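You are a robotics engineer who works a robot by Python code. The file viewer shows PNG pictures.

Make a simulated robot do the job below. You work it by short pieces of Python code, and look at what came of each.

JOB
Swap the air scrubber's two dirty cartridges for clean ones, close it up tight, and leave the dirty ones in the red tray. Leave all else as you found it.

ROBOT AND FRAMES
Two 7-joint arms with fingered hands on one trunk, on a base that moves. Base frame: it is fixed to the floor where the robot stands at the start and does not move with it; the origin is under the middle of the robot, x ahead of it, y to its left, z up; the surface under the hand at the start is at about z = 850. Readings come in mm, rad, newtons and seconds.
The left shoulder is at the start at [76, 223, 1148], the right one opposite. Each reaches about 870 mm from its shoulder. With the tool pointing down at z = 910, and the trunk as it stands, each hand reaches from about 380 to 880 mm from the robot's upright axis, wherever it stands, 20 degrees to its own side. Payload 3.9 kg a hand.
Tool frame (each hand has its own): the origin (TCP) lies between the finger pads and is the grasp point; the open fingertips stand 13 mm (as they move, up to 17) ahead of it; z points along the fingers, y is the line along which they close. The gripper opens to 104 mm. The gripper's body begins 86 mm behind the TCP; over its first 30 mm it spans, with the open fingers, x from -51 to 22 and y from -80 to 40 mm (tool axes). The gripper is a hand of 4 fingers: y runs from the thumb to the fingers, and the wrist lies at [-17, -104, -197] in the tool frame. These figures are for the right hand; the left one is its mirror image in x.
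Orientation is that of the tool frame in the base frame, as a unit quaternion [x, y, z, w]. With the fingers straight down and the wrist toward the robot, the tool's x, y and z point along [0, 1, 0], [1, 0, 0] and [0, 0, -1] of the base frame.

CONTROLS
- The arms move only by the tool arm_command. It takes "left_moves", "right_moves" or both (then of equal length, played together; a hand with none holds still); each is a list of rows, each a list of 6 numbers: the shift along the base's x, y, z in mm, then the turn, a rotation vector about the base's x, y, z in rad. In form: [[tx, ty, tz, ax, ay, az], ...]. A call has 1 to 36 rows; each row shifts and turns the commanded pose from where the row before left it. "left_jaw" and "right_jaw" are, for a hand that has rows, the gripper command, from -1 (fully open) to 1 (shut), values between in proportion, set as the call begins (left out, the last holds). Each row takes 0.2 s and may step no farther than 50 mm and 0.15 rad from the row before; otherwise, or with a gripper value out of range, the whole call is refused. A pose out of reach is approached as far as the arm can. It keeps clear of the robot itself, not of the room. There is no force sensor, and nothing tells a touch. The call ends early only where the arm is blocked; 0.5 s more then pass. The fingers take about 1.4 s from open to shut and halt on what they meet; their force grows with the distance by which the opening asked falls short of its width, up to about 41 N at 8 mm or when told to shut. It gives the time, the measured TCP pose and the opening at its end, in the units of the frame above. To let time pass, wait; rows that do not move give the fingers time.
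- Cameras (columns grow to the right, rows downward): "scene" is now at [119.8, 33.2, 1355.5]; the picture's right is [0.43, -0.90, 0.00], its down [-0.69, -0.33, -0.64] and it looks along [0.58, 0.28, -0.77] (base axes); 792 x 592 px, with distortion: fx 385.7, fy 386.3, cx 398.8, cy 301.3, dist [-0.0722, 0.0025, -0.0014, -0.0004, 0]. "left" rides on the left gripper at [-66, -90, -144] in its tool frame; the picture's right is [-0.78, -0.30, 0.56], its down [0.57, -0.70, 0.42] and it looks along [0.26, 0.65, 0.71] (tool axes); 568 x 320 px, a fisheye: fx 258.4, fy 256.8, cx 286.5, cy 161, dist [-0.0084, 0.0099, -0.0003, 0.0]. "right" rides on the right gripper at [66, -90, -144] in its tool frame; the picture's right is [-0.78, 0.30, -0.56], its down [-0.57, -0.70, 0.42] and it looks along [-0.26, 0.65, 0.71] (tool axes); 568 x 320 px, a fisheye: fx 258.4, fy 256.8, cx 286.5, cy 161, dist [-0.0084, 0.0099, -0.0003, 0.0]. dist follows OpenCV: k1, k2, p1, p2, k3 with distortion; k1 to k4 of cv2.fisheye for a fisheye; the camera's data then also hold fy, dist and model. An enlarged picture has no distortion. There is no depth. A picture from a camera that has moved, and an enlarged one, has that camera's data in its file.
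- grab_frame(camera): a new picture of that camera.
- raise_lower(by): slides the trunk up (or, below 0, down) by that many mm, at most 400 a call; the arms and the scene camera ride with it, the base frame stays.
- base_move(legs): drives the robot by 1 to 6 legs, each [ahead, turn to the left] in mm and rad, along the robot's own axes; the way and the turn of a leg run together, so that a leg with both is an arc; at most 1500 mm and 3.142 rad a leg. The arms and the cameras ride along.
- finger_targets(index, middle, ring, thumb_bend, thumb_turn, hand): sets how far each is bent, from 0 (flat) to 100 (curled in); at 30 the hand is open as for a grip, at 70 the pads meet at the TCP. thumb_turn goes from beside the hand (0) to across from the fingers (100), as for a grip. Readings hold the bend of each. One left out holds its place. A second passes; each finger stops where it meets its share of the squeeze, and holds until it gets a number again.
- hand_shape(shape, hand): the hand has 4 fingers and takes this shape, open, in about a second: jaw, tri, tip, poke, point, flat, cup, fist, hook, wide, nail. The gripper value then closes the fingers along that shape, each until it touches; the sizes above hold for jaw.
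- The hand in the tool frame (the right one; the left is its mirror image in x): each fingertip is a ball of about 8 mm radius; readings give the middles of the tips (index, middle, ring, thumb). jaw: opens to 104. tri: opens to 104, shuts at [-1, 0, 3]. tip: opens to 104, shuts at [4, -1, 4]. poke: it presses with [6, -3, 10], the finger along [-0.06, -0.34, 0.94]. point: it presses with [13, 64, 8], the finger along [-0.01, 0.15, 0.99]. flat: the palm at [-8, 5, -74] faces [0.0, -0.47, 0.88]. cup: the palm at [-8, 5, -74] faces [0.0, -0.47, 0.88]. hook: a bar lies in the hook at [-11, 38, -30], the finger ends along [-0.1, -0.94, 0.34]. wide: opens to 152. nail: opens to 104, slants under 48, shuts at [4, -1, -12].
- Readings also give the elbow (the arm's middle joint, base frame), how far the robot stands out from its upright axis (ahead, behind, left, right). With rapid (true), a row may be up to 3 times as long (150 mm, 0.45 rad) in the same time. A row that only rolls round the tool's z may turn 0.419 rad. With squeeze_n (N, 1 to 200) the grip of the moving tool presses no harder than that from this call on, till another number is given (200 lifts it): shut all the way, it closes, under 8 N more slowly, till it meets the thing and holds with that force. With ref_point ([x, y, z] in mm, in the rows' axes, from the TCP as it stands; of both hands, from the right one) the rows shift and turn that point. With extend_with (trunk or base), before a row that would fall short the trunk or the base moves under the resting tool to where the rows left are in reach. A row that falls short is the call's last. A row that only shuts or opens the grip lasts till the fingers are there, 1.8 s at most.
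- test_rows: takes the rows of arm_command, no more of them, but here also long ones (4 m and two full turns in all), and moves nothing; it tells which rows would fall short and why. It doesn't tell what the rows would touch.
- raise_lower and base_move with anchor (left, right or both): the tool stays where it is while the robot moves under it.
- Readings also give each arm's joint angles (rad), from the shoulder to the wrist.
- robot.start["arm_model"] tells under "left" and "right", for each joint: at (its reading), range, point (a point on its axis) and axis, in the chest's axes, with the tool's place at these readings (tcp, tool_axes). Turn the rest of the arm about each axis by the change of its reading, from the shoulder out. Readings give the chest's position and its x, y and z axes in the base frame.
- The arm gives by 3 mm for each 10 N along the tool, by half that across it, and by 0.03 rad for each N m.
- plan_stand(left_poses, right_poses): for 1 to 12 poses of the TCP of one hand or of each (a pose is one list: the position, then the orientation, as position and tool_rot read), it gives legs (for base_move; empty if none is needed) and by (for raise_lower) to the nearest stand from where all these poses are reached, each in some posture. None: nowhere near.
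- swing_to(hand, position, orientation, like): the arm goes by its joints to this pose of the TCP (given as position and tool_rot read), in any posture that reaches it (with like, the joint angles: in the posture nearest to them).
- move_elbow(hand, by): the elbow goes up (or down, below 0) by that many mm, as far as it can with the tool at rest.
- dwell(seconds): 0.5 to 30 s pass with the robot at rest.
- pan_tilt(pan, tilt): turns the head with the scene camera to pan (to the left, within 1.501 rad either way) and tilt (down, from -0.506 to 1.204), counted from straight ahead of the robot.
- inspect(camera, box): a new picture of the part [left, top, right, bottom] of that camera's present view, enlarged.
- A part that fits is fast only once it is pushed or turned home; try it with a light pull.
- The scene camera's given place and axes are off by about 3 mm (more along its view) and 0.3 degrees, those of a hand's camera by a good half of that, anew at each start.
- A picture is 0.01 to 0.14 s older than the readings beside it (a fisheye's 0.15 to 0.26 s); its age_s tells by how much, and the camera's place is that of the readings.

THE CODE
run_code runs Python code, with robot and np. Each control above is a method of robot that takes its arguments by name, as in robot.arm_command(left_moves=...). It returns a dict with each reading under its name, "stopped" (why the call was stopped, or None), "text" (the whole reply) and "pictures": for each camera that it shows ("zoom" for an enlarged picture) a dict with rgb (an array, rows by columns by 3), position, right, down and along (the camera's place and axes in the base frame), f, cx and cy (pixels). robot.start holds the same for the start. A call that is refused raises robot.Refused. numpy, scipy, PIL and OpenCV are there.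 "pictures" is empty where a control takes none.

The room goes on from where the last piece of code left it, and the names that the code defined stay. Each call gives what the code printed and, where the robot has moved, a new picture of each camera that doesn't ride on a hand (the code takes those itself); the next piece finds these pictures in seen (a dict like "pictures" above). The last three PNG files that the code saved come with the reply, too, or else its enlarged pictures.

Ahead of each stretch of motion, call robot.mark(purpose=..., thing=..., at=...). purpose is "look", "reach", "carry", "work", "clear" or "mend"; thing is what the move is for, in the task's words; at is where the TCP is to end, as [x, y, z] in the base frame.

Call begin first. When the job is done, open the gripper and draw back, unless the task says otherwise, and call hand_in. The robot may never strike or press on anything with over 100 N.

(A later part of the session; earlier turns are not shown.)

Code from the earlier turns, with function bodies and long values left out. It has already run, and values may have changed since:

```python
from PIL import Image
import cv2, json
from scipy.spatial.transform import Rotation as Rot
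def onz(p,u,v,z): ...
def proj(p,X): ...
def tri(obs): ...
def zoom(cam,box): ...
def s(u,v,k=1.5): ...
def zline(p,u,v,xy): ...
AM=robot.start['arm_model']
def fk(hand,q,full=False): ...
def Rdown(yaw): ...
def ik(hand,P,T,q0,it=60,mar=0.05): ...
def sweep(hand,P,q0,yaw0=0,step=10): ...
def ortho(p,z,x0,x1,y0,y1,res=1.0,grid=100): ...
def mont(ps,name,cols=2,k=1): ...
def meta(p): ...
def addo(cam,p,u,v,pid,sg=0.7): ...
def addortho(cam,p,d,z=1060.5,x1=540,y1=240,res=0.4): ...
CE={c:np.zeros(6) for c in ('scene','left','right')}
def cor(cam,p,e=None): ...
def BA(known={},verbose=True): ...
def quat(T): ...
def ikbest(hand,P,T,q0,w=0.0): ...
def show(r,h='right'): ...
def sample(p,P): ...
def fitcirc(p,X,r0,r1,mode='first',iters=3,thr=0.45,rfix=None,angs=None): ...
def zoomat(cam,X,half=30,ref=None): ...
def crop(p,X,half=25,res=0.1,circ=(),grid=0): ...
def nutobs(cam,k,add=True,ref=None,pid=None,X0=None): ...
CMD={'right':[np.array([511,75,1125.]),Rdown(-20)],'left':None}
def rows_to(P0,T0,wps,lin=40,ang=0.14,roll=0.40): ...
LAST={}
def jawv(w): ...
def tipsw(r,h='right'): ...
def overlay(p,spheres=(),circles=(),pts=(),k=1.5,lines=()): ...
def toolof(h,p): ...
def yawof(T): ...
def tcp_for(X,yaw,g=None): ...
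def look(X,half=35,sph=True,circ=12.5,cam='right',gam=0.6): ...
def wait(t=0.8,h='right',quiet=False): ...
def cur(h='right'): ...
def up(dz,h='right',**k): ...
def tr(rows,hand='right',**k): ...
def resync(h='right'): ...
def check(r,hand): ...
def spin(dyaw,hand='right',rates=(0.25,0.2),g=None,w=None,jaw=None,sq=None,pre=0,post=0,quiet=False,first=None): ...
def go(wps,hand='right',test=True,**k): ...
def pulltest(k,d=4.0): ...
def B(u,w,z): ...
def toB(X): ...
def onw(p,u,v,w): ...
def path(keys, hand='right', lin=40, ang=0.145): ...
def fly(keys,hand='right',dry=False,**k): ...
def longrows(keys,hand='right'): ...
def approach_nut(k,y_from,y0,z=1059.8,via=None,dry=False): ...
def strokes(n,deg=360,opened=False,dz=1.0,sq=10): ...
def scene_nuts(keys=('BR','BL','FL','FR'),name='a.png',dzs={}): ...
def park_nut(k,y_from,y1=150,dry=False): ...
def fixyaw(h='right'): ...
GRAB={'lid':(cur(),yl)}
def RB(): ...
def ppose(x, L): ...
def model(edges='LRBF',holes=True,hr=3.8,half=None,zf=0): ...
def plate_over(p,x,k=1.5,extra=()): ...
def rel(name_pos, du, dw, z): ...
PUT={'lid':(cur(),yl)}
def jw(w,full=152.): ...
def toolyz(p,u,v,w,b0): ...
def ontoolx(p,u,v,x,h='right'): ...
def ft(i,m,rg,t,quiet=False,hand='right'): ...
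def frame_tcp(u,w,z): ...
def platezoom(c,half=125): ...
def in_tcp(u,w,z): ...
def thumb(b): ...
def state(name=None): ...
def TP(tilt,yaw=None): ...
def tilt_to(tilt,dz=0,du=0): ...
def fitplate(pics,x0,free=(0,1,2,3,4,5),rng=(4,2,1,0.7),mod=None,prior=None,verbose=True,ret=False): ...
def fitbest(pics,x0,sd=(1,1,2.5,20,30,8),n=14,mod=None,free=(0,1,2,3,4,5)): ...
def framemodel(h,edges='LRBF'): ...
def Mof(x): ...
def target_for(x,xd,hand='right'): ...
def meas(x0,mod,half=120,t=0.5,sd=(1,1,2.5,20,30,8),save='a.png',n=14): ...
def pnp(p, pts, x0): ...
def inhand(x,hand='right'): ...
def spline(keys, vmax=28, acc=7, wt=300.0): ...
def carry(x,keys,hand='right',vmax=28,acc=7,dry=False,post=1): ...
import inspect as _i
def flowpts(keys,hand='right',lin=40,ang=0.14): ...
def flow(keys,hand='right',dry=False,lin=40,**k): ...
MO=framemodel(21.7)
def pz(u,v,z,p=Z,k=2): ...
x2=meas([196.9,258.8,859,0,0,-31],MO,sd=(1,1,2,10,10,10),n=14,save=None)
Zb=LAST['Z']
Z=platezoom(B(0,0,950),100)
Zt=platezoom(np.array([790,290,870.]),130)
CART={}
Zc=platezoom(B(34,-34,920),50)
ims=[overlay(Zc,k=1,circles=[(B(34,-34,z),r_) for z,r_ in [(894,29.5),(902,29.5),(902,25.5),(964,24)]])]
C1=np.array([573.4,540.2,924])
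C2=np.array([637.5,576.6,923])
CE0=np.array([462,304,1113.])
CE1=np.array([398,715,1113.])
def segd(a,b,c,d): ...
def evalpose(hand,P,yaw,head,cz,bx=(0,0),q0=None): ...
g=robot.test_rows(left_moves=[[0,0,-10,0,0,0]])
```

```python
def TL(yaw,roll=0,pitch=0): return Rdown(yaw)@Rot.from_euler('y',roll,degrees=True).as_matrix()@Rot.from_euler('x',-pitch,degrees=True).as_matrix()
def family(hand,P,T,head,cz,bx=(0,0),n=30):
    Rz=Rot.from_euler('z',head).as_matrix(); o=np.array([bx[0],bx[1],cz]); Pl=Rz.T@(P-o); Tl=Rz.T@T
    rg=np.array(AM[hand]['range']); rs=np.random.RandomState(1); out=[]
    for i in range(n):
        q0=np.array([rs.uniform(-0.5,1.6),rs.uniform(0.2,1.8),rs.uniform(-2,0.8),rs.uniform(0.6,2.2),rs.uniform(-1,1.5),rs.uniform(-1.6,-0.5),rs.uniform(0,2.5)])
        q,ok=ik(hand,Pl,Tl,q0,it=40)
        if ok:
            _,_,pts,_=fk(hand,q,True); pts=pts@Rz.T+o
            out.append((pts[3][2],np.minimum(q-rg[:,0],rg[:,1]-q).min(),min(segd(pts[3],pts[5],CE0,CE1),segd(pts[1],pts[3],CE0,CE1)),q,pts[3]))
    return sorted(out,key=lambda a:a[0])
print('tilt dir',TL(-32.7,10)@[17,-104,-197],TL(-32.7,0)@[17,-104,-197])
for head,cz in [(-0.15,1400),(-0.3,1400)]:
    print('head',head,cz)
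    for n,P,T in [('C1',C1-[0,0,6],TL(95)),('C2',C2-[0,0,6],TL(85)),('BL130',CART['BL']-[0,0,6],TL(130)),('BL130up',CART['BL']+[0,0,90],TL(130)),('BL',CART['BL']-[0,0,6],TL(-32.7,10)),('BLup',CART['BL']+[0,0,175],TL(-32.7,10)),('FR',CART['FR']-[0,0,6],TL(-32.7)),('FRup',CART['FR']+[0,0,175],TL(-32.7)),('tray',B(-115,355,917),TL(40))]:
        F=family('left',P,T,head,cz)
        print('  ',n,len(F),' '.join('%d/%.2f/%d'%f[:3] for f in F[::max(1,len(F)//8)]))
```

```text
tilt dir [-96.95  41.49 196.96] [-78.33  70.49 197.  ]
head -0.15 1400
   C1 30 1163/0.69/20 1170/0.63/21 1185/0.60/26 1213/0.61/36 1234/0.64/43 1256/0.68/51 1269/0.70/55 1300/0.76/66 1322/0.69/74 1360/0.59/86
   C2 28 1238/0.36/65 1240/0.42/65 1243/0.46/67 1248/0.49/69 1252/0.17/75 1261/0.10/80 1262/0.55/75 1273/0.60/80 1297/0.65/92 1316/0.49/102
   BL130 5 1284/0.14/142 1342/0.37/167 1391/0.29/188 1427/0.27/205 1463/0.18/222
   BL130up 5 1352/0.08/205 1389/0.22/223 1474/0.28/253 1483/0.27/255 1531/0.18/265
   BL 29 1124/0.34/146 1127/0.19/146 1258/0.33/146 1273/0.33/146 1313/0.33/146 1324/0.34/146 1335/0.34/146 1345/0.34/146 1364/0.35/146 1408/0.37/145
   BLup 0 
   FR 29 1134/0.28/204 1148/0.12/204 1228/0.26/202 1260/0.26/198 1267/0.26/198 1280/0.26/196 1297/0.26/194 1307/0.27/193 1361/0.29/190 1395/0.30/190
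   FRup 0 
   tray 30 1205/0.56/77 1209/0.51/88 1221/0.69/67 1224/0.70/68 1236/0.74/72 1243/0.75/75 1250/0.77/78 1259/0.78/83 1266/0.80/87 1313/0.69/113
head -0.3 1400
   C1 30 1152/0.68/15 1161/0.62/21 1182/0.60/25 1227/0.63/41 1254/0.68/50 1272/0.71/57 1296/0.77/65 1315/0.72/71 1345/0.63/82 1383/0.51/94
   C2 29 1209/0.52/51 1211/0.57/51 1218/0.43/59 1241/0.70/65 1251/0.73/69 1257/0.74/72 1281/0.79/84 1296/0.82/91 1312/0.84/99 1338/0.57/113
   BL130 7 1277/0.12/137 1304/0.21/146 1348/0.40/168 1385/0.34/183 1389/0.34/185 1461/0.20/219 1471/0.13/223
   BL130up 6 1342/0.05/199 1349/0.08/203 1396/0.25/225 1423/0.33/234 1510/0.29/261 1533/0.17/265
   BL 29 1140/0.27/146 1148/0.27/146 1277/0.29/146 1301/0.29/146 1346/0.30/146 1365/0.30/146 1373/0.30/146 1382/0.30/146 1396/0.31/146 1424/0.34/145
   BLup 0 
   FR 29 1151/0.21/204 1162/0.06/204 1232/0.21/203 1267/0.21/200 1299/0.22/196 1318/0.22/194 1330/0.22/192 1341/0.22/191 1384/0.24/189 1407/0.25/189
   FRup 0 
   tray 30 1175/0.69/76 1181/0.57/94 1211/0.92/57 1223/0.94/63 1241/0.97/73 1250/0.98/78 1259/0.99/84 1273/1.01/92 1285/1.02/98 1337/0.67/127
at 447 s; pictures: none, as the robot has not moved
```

```python
y0=yawof(CMD['right'][1]); print(y0)
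keys=[(cur()+[0,0,12],None,8),(cur()+[0,0,45],None,20),(np.array([620,-50,1040.]),46),(np.array([490,-90,1100.]),52)]
print(flow(keys,dry=True))
robot.mark(purpose='clear',thing='blue plate knob',at=[490.,-90.,1100.])
r=flow(keys)
robot.mark(purpose='reach',thing='dirty cartridge, back left',at=[float(v) for v in CART['BL']-[0,0,6]])
r=robot.raise_lower(by=60); LAST['r']=r; print(r['stopped'],r['chest position'],r['left_elbow'],r['right_position'])
r=robot.base_move(legs=[[0,-0.656]]); LAST['r']=r; print(r['stopped'],r['robot x, y, heading'],r['left_position'],r['left_elbow'],r['right_position'])
r=robot.pan_tilt(pan=0.72,tilt=0.98); LAST['r']=r
r=wait(0.5,'left')
p=robot.grab_frame(camera='scene')['pictures']['scene']; Image.fromarray(p['rgb']).resize((1584,1184)).save('a.png'); print(p['position'])
pl=robot.grab_frame(camera='left')['pictures']['left']; Image.fromarray(pl['rgb']).resize((1420,800)).save('b.png')
```

```text
41.195139669939785
(13, 'every row is in reach')
t 452.5 stop None pos [489.7, -90.0, 1100.0] yaw 51.72 zax [-0.7 -1.9] w 36.2 tips [[8.8, 25.7, 4.4], [-12.0, 26.1, 4.1], [-29.8, -6.9, -53.9], [0.3, -26.8, 2.6]] q [-0.014, 2.267, -0.541, 2.512, 0.661, -0.136, 1.131] elb [259.7, -382.6, 1519.6] chest [-0.2, 0.9, 1347.4]
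None [0.7, -0.7, 1407.7] [-55.1, 515.9, 1345.0] [490.7, -91.9, 1158.7]
None [2.5, 0.4, -0.274] [534.1, 285.5, 1438.5] [271.7, 443.6, 1345.2] [332.8, -372.4, 1159.0]
t 458.6 stop None pos [534.3, 285.8, 1438.5] yaw -15.69 zax [1.6 1.2] w 103.7 tips [[-11.9, 58.6, 3.9], [10.5, 59.9, 3.9], [36.0, 59.5, 0.4], [0.0, -59.7, 0.9]] q [0.286, 1.248, 0.616, 2.157, 1.396, -1.937, 0.468] elb [271.7, 443.6, 1345.2] chest [0.6, -0.4, 1407.6]
[ 112.4   17.3 1607.3]
at 459 s; pictures: scene, a.png, b.png
```

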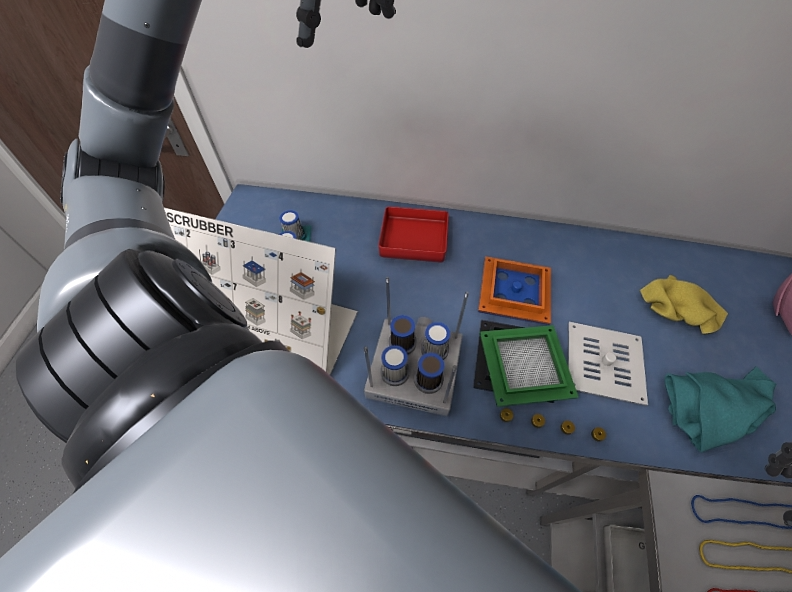

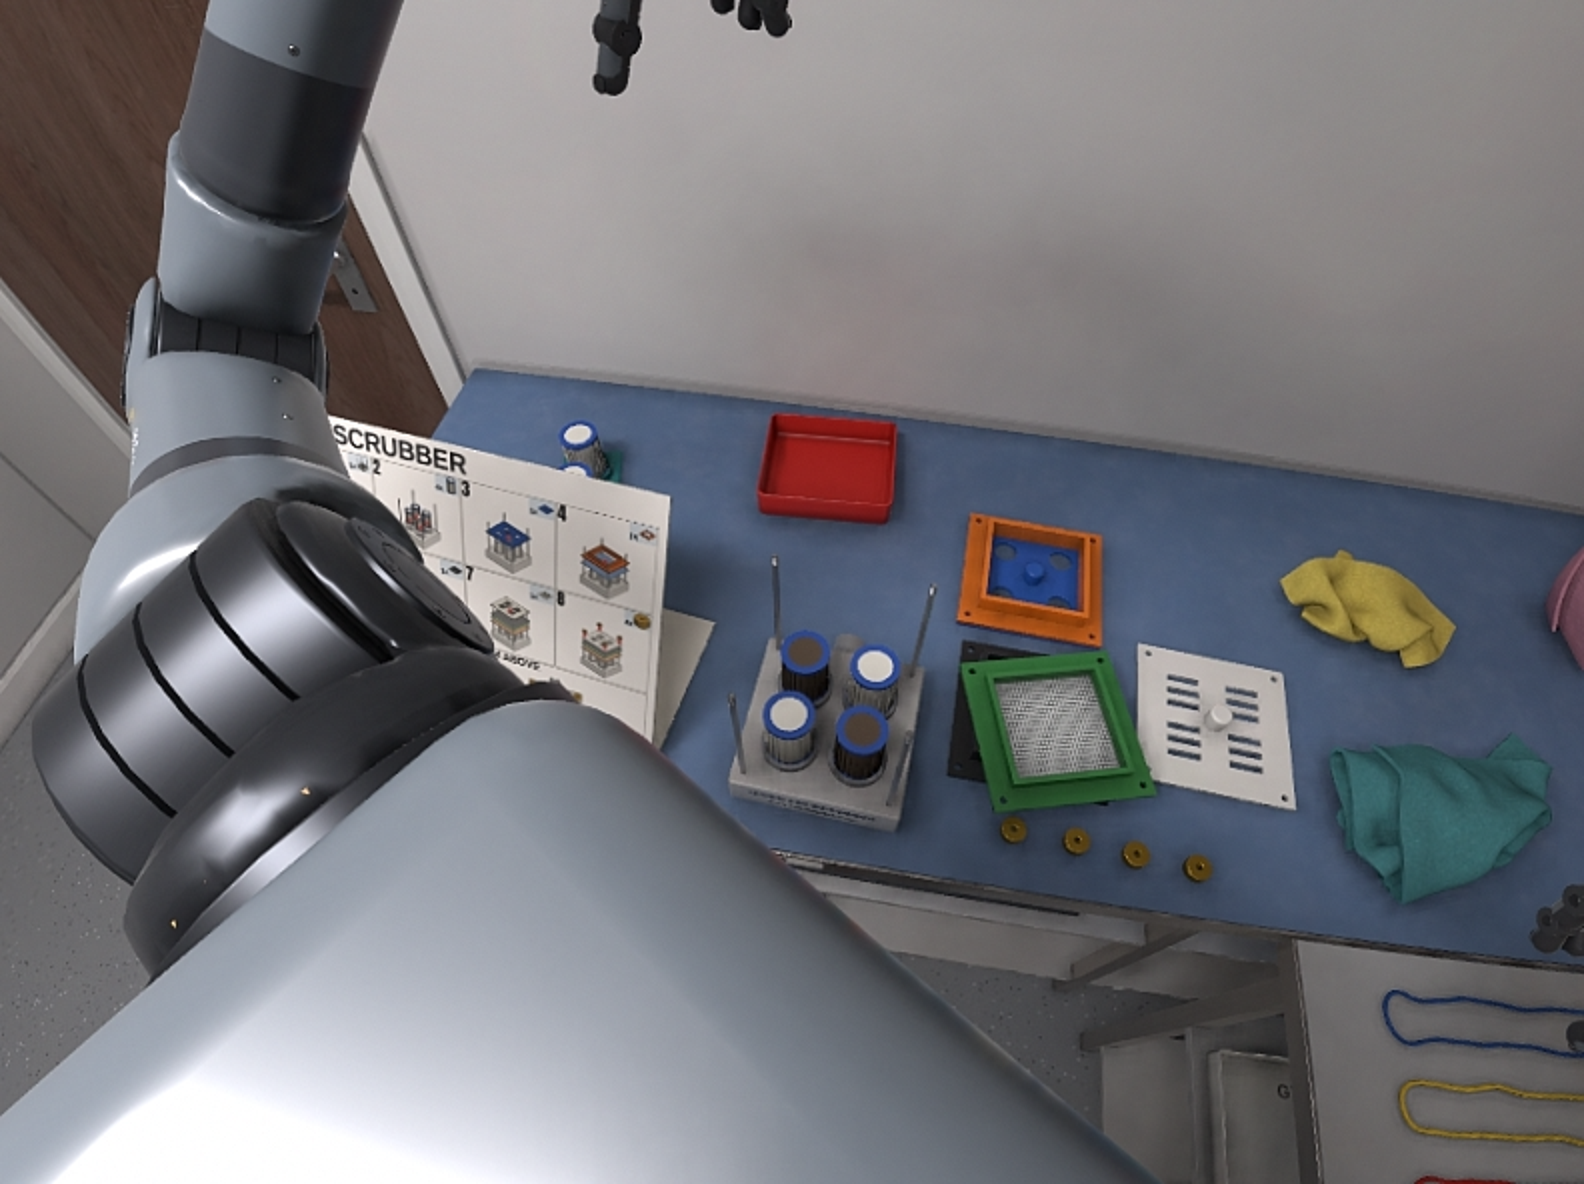

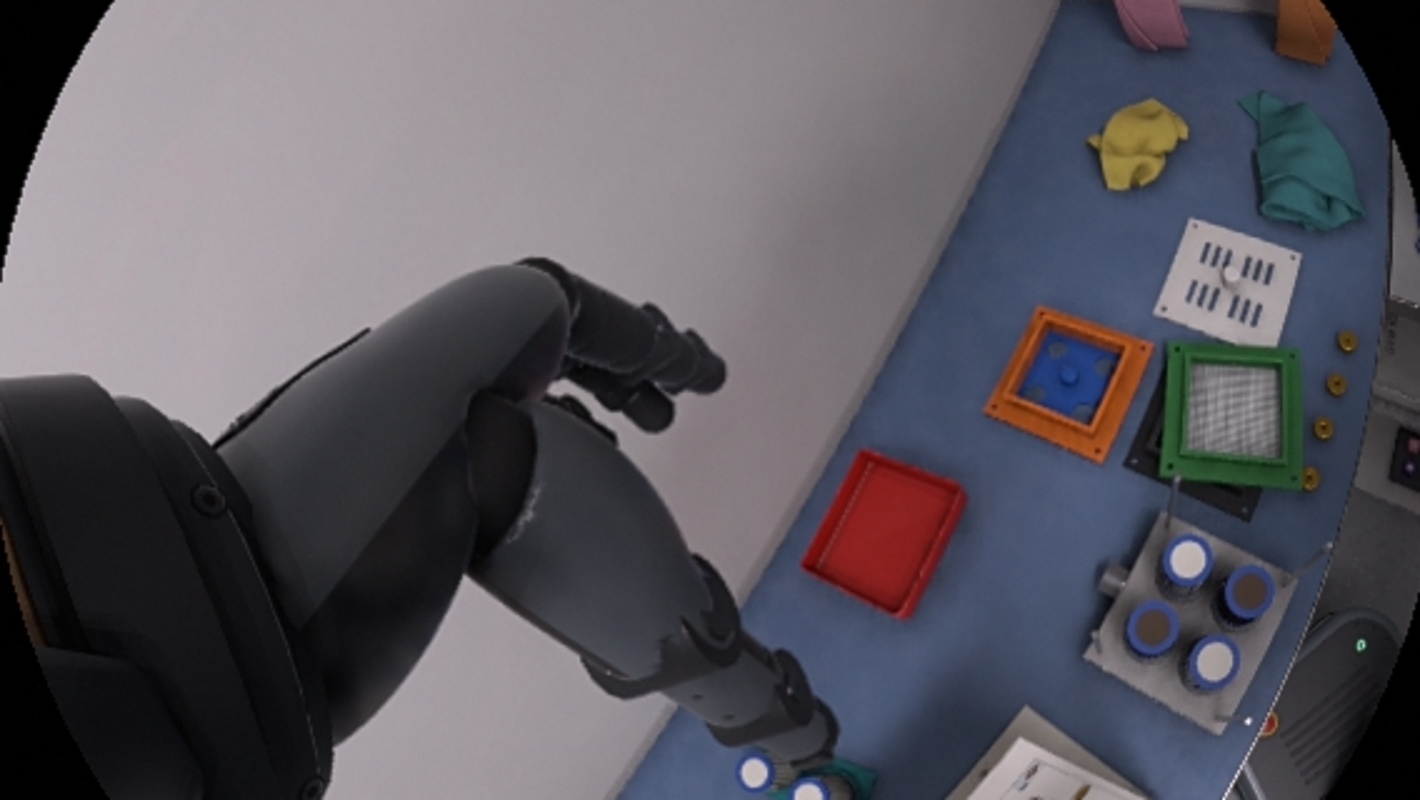

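```python
resync('left'); print(CE)
for n in CART:
    Zc=platezoom(CART[n]-[0,0,20],60); X,rr,fr=fitcirc(Zc,CART[n],14,20,mode='max'); print(n,X-CART[n],rr,fr)
Zs=platezoom((C1+C2)/2-[0,0,20],90)
Zl=cor('left',zoomat('left',(C1+C2)/2,110))
mont([overlay(Zs,k=1,circles=[(C1,24),(C2,24),(C1,17),(C2,17)]),overlay(Zl,k=1,circles=[(C1,24),(C2,24)])],'a.png',2)
for z in (920,923,926):
    print(z,fitcirc(Zs,np.r_[C2[:2],z],14,20,mode='max'),fitcirc(Zl,np.r_[C2[:2],z],13,21,mode='max'))
```

```text
resync [ 534.23  285.27 1438.63] -15.687306847986264 [1.59 1.21] spread [0.21 0.53 0.4 ]
{'scene': array([-1.05,  1.73, -4.26,  0.97,  3.07,  3.87]), 'left': array([ 0.73, -1.36,  0.19,  2.28, -0.37, -1.28]), 'right': array([-0.82, -0.48, -0.59, -1.44, -3.  , -0.56])}
FL [-0.14  0.1   0.  ] 16.814379937430243 1.0
FR [-0.24 -0.07  0.  ] 16.9304460329276 1.0
BL [-0.2  -0.05  0.  ] 16.937113044995833 1.0
BR [-0.23 -0.    0.  ] 16.82227689144528 1.0
920 (array([639.84, 579.45, 920.  ]), np.float64(16.85940974022289), 0.9888888888888889) (array([638.19, 578.61, 920.  ]), np.float64(16.962289832754173), 1.0)
923 (array([637.52, 577.01, 923.  ]), np.float64(16.78468509150224), 1.0) (array([637.25, 577.11, 923.  ]), np.float64(16.886431400821913), 1.0)
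926 (array([635.21, 574.56, 926.  ]), np.float64(16.708839121688886), 1.0) (array([636.31, 575.59, 926.  ]), np.float64(16.811102017069743), 1.0)
at 459 s; pictures: scene, a.png
```

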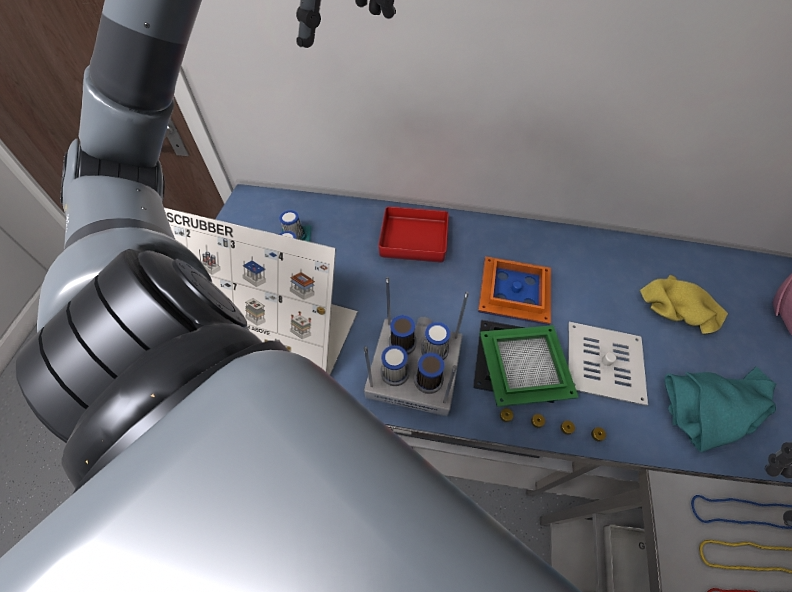

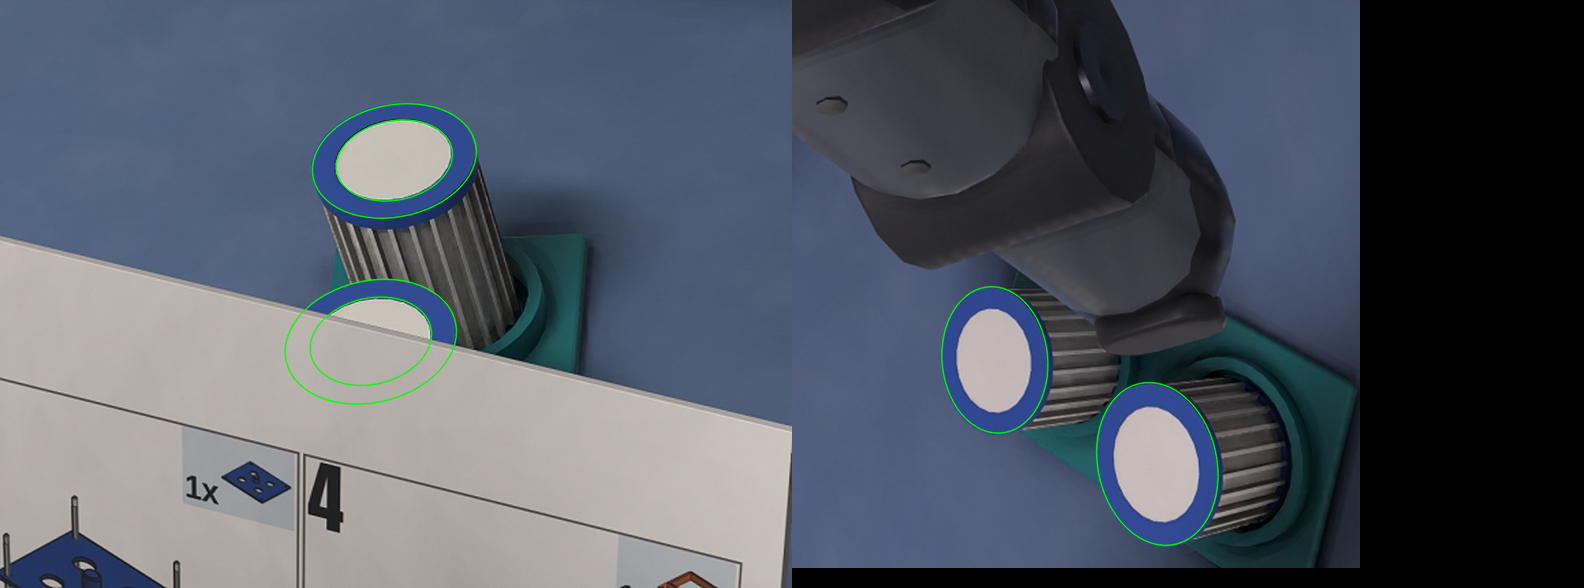

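```python
C2=np.array([637.3,576.9,923.2]); X,rr,fr=fitcirc(Zl,np.r_[C1[:2],923.2],13,21,mode='max'); print(X,rr,fr); C1=X.copy()
GL=np.array([0.9,0.8,3.8])
def cg(top,T,dz=0): return np.array(top,float)+[0,0,dz-10]-T@GL
TB=TL(-32.7,10); TF=TL(-32.7)
keys=[(cg(B(-40,150,964),TB,240),TL(-24,5)),(cg(B(-25,75,964),TB,135),TL(-30,9)),(cg(CART['BL'],TB,80),TB,30),(cg(CART['BL'],TB,28),TB,20),(cg(CART['BL'],TB,0),TB,9)]
print(flow(keys,'left',dry=True))
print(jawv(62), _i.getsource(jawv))
```

```text
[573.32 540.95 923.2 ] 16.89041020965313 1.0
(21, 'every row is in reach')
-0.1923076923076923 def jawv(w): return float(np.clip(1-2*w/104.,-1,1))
at 459 s; pictures: scene
```

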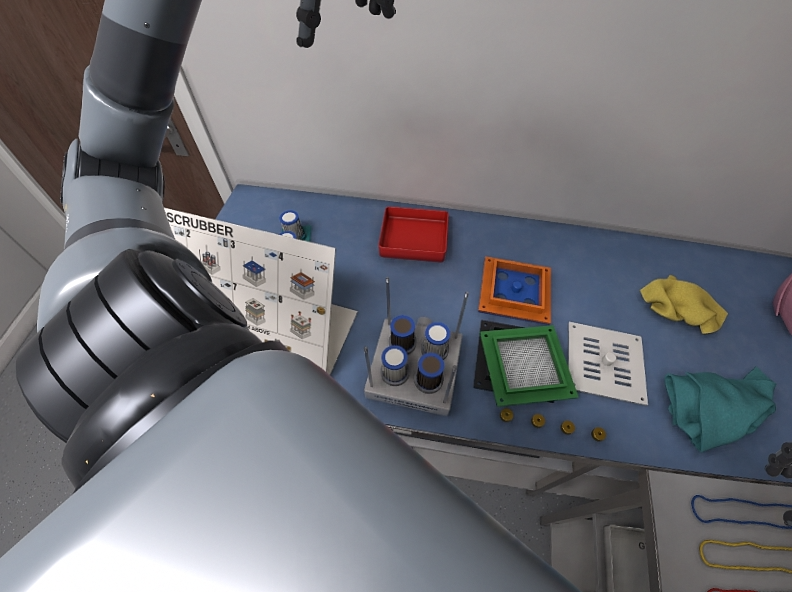

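```python
robot.mark(purpose='reach',thing='dirty cartridge, back left',at=[float(v) for v in cg(CART['BL'],TB)])
r=robot.hand_shape(shape='tri',hand='left'); LAST['r']=r
r=flow(keys[:-1],'left',w=62,post=1)
wait(0.5,quiet=True)
def views(X,h='left',half=90,hh=70,circ=24,name='a.png'):
    Z=platezoom(np.array(X)+[0,0,20],half)
    mont([overlay(Z,[(t,8) for t in tipsw(LAST['r'],h)],[(X,circ)],k=1),cv2.resize(look(X,hh,circ=circ,cam=h),None,fx=0.66,fy=0.66)],name,2)
    print(np.array([toB(t) for t in tipsw(LAST['r'],h)]))
views(CART['BL'],half=120,hh=110)
```

```text
t 463.3 stop None pos [452.5, 170.3, 986.2] yaw -32.65 zax [ 91.9 143.4] w 63.0 tips [[-10.0, 39.4, 4.1], [11.0, 38.9, 4.4], [30.3, -6.6, -53.6], [-0.5, -38.7, 2.8]] q [-0.504, 0.846, -0.344, 2.297, 0.122, -0.885, 0.394] elb [79.9, 421.0, 1226.1] chest [0.5, -0.4, 1407.7]
tool [451.61 170.08 986.8 ] yaw -32.65 [ 93.85 143.3 ] cmd [450.91 170.87 985.59]
[[   0.94   55.4   980.46]
 [ -14.1    69.7   983.74]
 [ -52.71   43.96 1044.18]
 [ -60.71    6.59  983.35]]
at 464 s; pictures: scene, a.png
```

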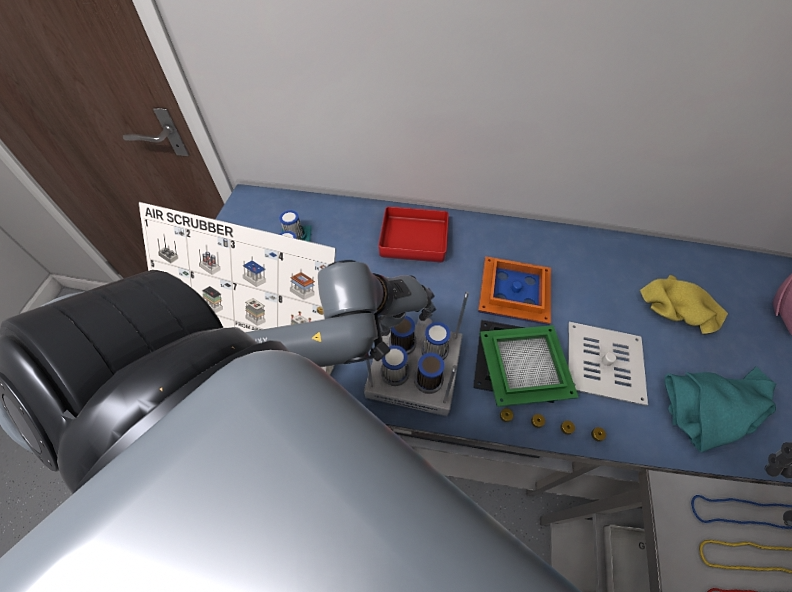

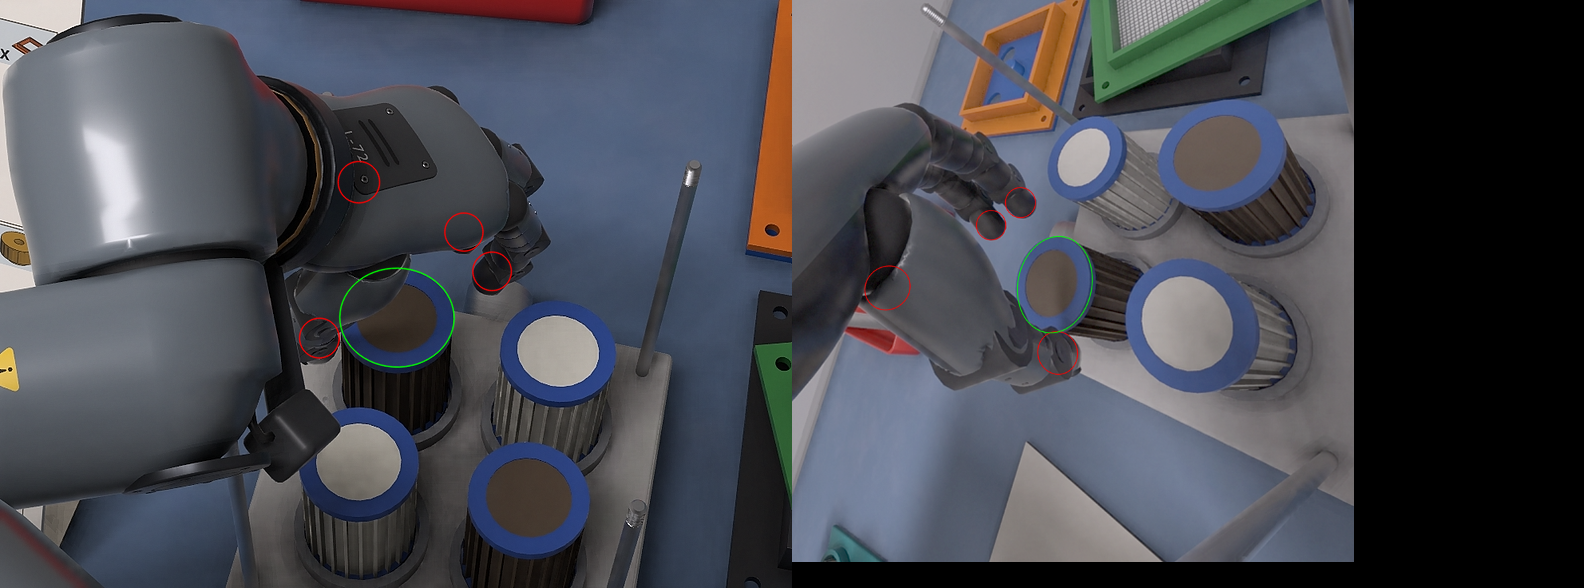

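```python
r=flow([(cg(CART['BL'],TB,0),TB,9)],'left',quiet=True)
r=go([],'left',jaw=1,sq=15,post=3,quiet=True); show(r,'left')
GRAB['BL']=(cur('left'),TB.copy())
robot.mark(purpose='carry',thing='dirty cartridge to the red tray',at=[float(v) for v in B(-115,365,917)])
r=go([(cur('left')+[0,0,3],None,3),(cur('left')+[0,0,15],None,6)],'left',post=1,quiet=True)
r=wait(0.5,'left')
views(CART['BL']+[0,0,15],half=70,hh=70)
Zc=platezoom(B(-34.5,34.3,925),45); Image.fromarray(overlay(Zc,circles=[(B(-34.7,34.5,909),24),(B(-34.5,34.3,902),29.5)])).save('b.png')
```

```text
t 467.1 stop None pos [452.5, 170.9, 958.6] yaw -32.65 zax [ 91.9 143.4] w 36.9 tips [[-8.9, 26.0, 4.3], [10.8, 26.8, 4.0], [30.0, -5.6, -61.4], [0.3, -30.9, 2.9]] q [-0.492, 0.805, -0.379, 2.211, 0.08, -0.822, 0.387] elb [75.3, 413.5, 1218.6] chest [0.7, -0.5, 1407.7]
t 468.6 stop None pos [450.9, 172.0, 972.4] yaw -32.65 zax [ 91.9 143.4] w 36.9 tips [[-8.9, 26.0, 4.3], [10.8, 26.8, 4.0], [30.5, -4.9, -63.9], [0.3, -30.9, 2.9]] q [-0.499, 0.827, -0.36, 2.257, 0.103, -0.855, 0.389] elb [75.5, 416.9, 1225.0] chest [0.6, -0.4, 1407.7]
tool [450.69 170.46 973.6 ] yaw -32.66 [ 92.94 143.94] cmd [450.91 170.87 972.59]
[[ -11.26   45.8   966.65]
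 [ -24.4    60.04  970.3 ]
 [ -52.35   43.15 1040.56]
 [ -57.71   11.77  969.59]]
at 469 s; pictures: scene, a.png, b.png
```

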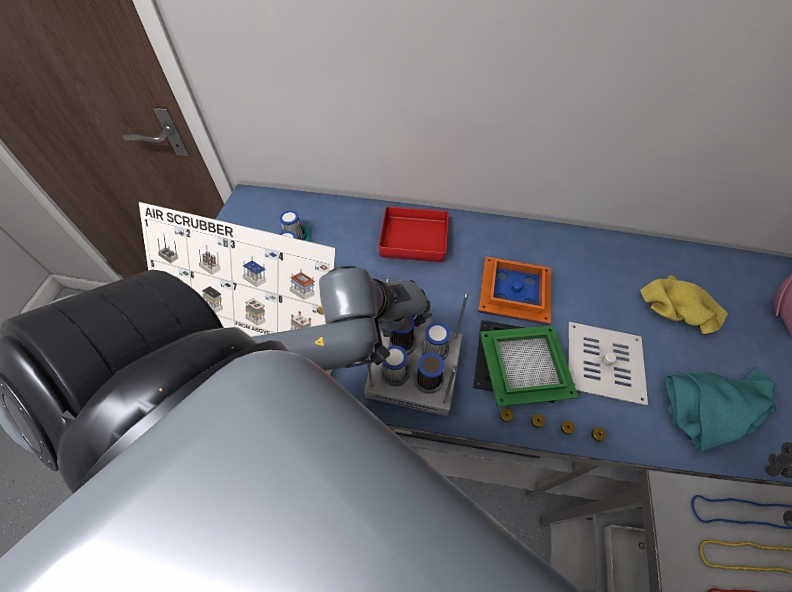

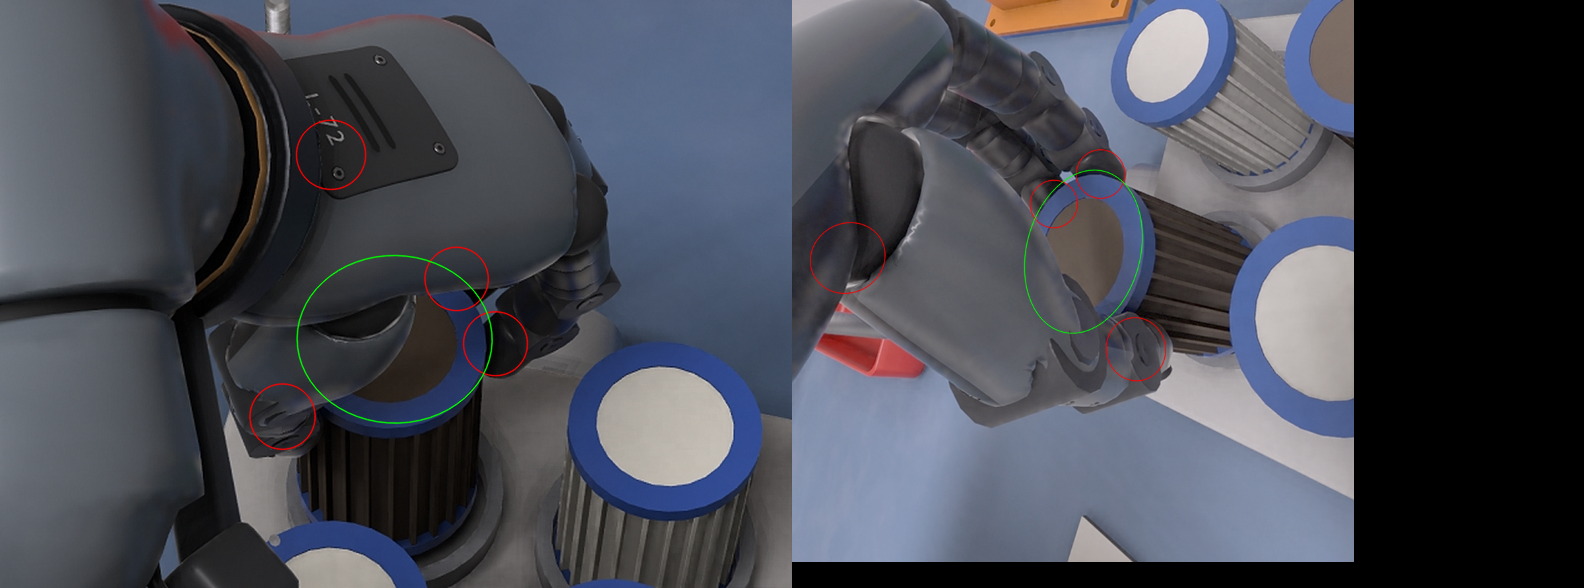

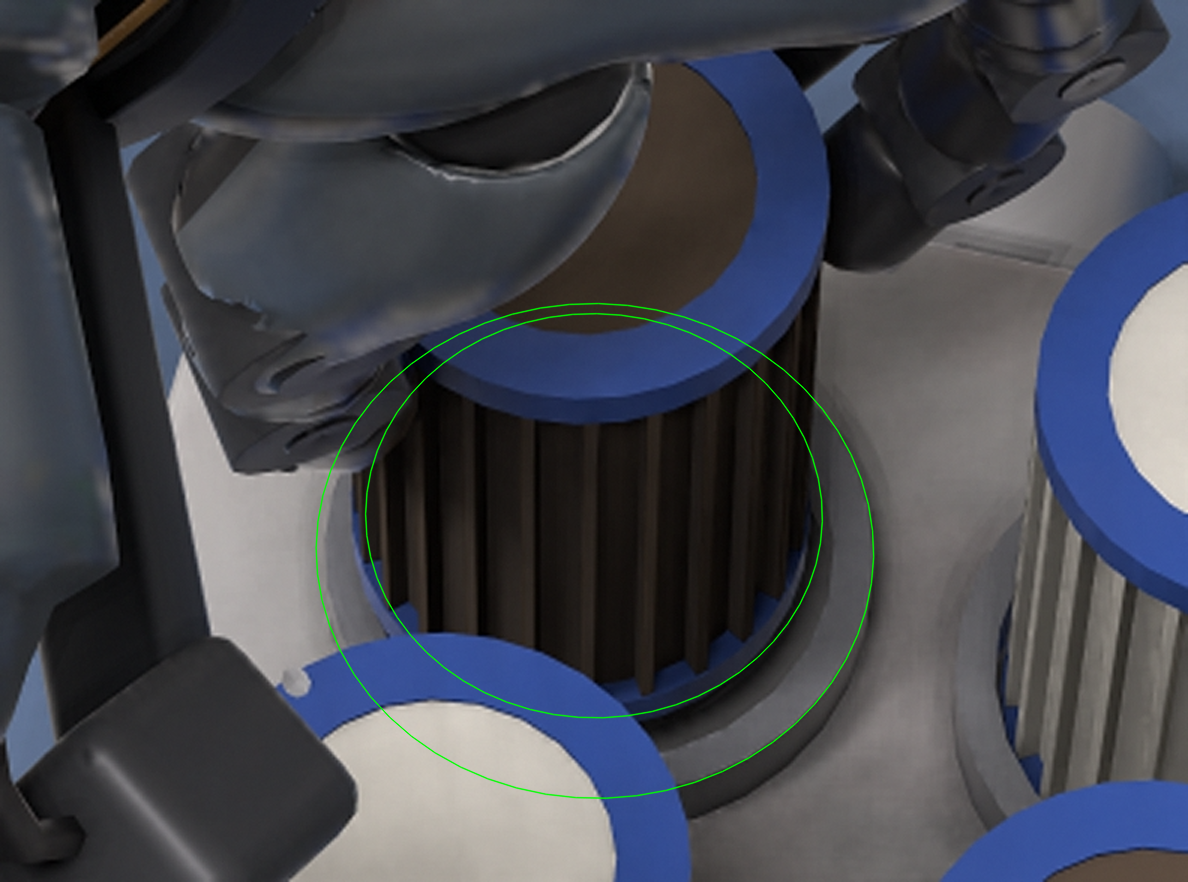

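```python
def armclear(r=None,h='left'):
    r=r or LAST['r']; A=np.array(r['chest axes']).T; o=np.array(r['chest position'])
    _,_,pts,_=fk(h,np.array(r[h+'_joint angles']),True); pts=pts@A.T+o; P=np.array(r[h+'_position'])
    print('elbow',pts[3].round(0),'wrist',pts[5].round(0),'card: upper %.0f fore %.0f hand %.0f'%(segd(pts[1],pts[3],CE0,CE1),segd(pts[3],pts[5],CE0,CE1),segd(pts[5],P,CE0,CE1)),'q',np.round(r[h+'_joint angles'],2))
GL=np.array([0.9,-1.0,3.8])
TT=TL(25,10); TR1=B(-115,358,922.7)
keys=[(cur('left')+[0,0,70],TB,25),(cg(B(-22,60,1068),TL(-28,10)),TL(-28,10),30),(cg(B(-35,170,1085),TL(-10,10)),TL(-10,10)),(cg(TR1+[-25,-10,120],TL(20,10)),TL(20,10)),(cg(TR1,TT,70),TT,30)]
print(flow(keys+[(cg(TR1,TT,0),TT)],'left',dry=True))
r=flow(keys,'left'); armclear()
```

```text
(17, 'every row is in reach')
t 472.1 stop None pos [754.0, 316.6, 985.5] yaw 25.09 zax [-73.4 148.2] w 36.9 tips [[-8.8, 24.5, 3.8], [10.4, 24.8, 4.0], [30.5, -4.9, -63.9], [-1.0, -30.7, 2.2]] q [0.473, 0.653, -0.321, 1.07, 0.148, -1.117, 0.892] elb [321.7, 301.7, 1215.1] chest [0.6, -0.3, 1407.3]
elbow [ 323.  302. 1215.] wrist [ 668.  259. 1184.] card: upper 171 fore 92 hand 222 q [ 0.47  0.65 -0.32  1.07  0.15 -1.12  0.89]
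at 472 s; pictures: scene
```

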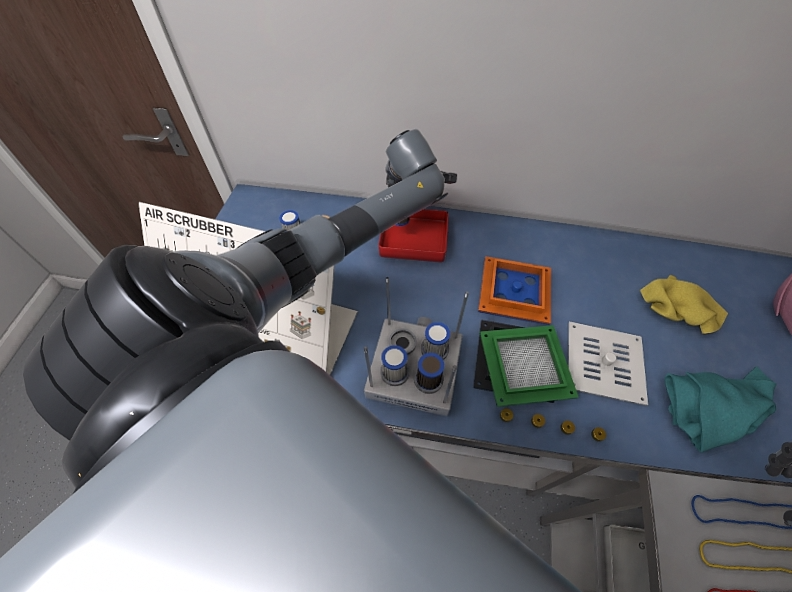

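```python
r=robot.move_elbow(hand='left',by=100); LAST['r']=r; show(r,'left'); armclear()
wait(0.5,quiet=True)
top=cur('left')+TT@GL+[0,0,10]
Zl=cor('left',zoomat('left',top-[0,0,50],110))
Zs=platezoom(B(-34.5,34.3,900),45)
mont([overlay(Zl,k=1.3,circles=[(top,24),(top-[0,0,70],24),(TR1-[0,0,70],24)],lines=[[B(-171,433,886),B(-2,452,886),B(14,306,886),B(-154,287,886),B(-171,433,886)]]),overlay(Zs,k=1,circles=[(B(-34.5,34.3,902),29.5),(B(-34.5,34.3,902),25.3)])],'a.png',2)
```

```text
t 473.8 stop None pos [754.5, 316.5, 986.0] yaw 24.92 zax [-71.6 154.4] w 37.1 tips [[-8.8, 24.5, 3.8], [10.4, 24.8, 4.0], [30.5, -4.9, -63.9], [-1.0, -30.7, 2.2]] q [0.775, 1.079, -1.229, 1.199, 0.661, -0.946, 1.367] elb [360.9, 360.2, 1316.8] chest [1.6, 1.0, 1405.7]
elbow [ 360.  360. 1318.] wrist [ 668.  259. 1183.] card: upper 225 fore 147 hand 222 q [ 0.78  1.08 -1.23  1.2   0.66 -0.95  1.37]
at 474 s; pictures: scene, a.png
```

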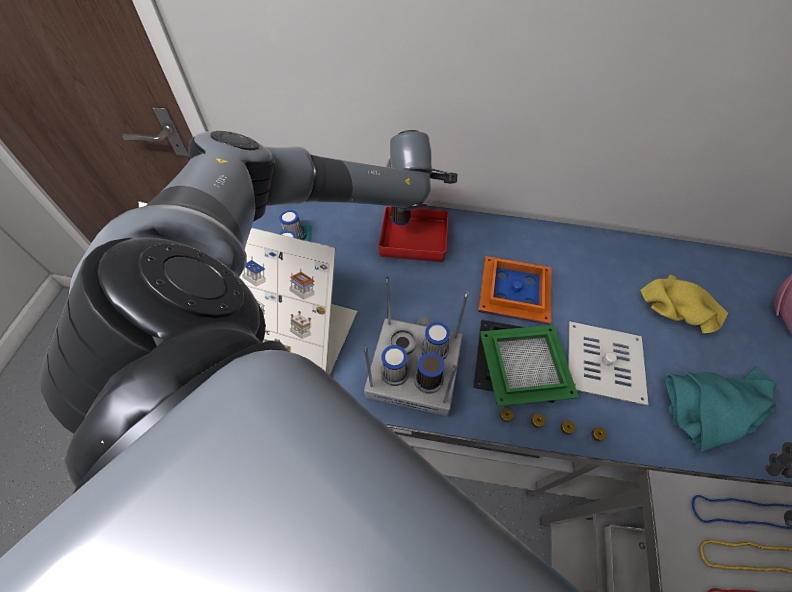

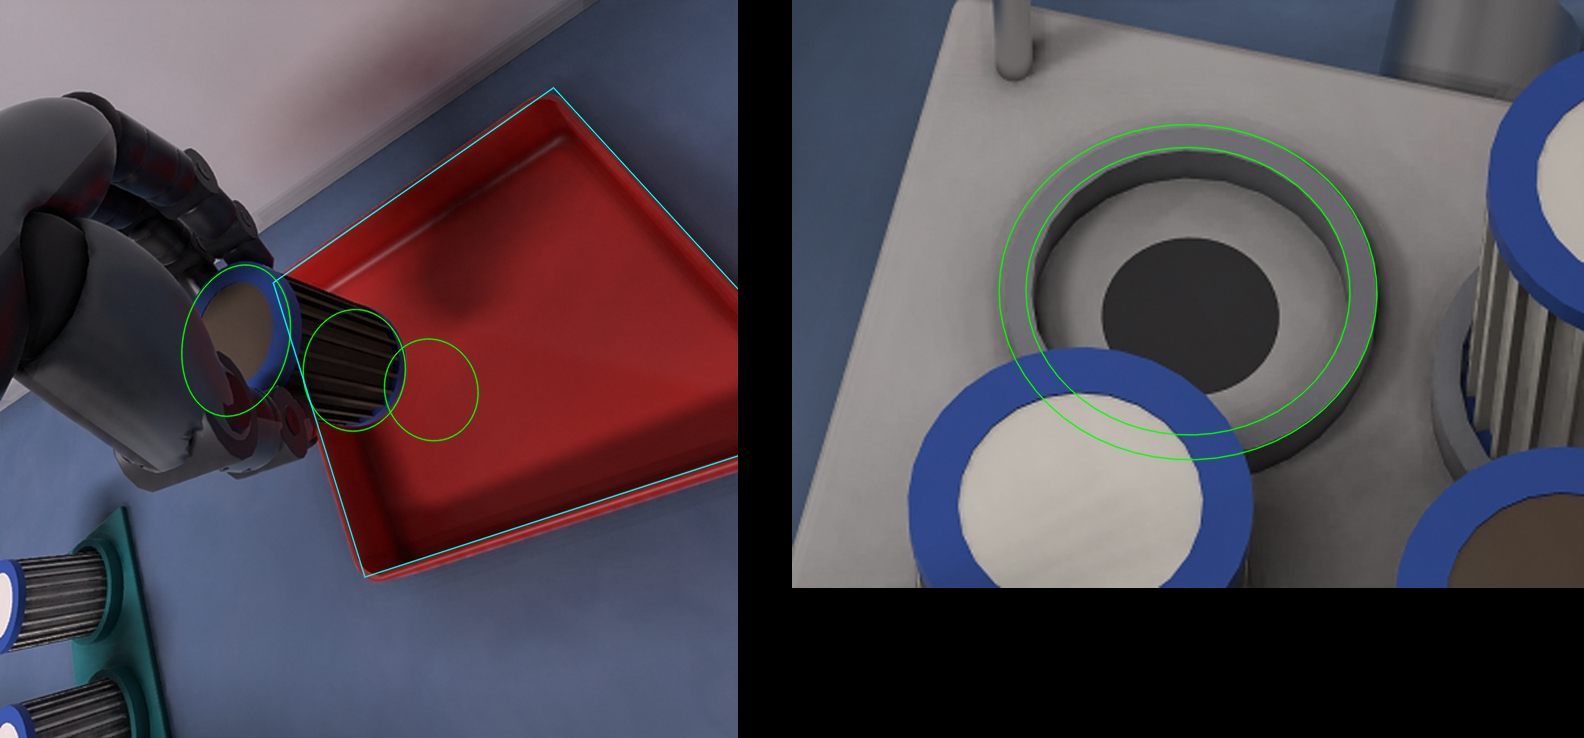

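```python
for z in (901,902,903):
    X,rr,fr=fitcirc(Zs,B(-34.5,34.3,z),23,27,mode='max',angs=np.arange(-110,120,3)); print(z,toB(X),rr,fr)
X,rr,fr=fitcirc(Zs,B(-34.5,34.3,894),11,17,mode='max',angs=np.arange(-110,120,3)); print(toB(X),rr,fr)
r=flow([(cg(TR1,TT,14),TT,25),(cg(TR1,TT,0),TT,5)],'left',post=1); armclear()
robot.mark(purpose='clear',thing='dirty cartridge in the tray',at=[float(v) for v in cg(TR1,TT,60)])
r=go([],'left',w=64,post=1,quiet=True)
wait(0.5,quiet=True)
views(TR1,half=110,hh=100)
```

```text
901 [-34.15  34.88 901.  ] 24.76745125010129 0.8701298701298701
902 [-34.04  34.35 902.  ] 24.738154293906486 0.8701298701298701
903 [-33.93  33.83 903.  ] 24.702778556478094 0.8571428571428571
[-33.93  33.85 894.  ] 13.982120128515332 1.0
t 476.0 stop None pos [753.0, 318.3, 914.7] yaw 24.93 zax [-74.4 153.8] w 37.5 tips [[-8.8, 24.5, 3.8], [10.4, 24.8, 4.0], [30.5, -4.9, -63.9], [1.0, -31.0, 3.1]] q [0.737, 0.892, -1.26, 0.927, 0.604, -0.808, 1.379] elb [360.0, 321.0, 1277.7] chest [1.4, 0.7, 1405.8]
elbow [ 363.  322. 1277.] wrist [ 667.  259. 1113.] card: upper 189 fore 98 hand 210 q [ 0.74  0.89 -1.26  0.93  0.6  -0.81  1.38]
tool [753.7  318.07 916.42] yaw 25.02 [-74.96 157.61] cmd [752.94 318.11 916.29]
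[[-113.99  399.24  908.7 ]
 [-134.07  395.88  912.63]
 [-132.47  347.52  972.57]
 [-105.37  318.89  911.72]]
at 478 s; pictures: scene, a.png
```

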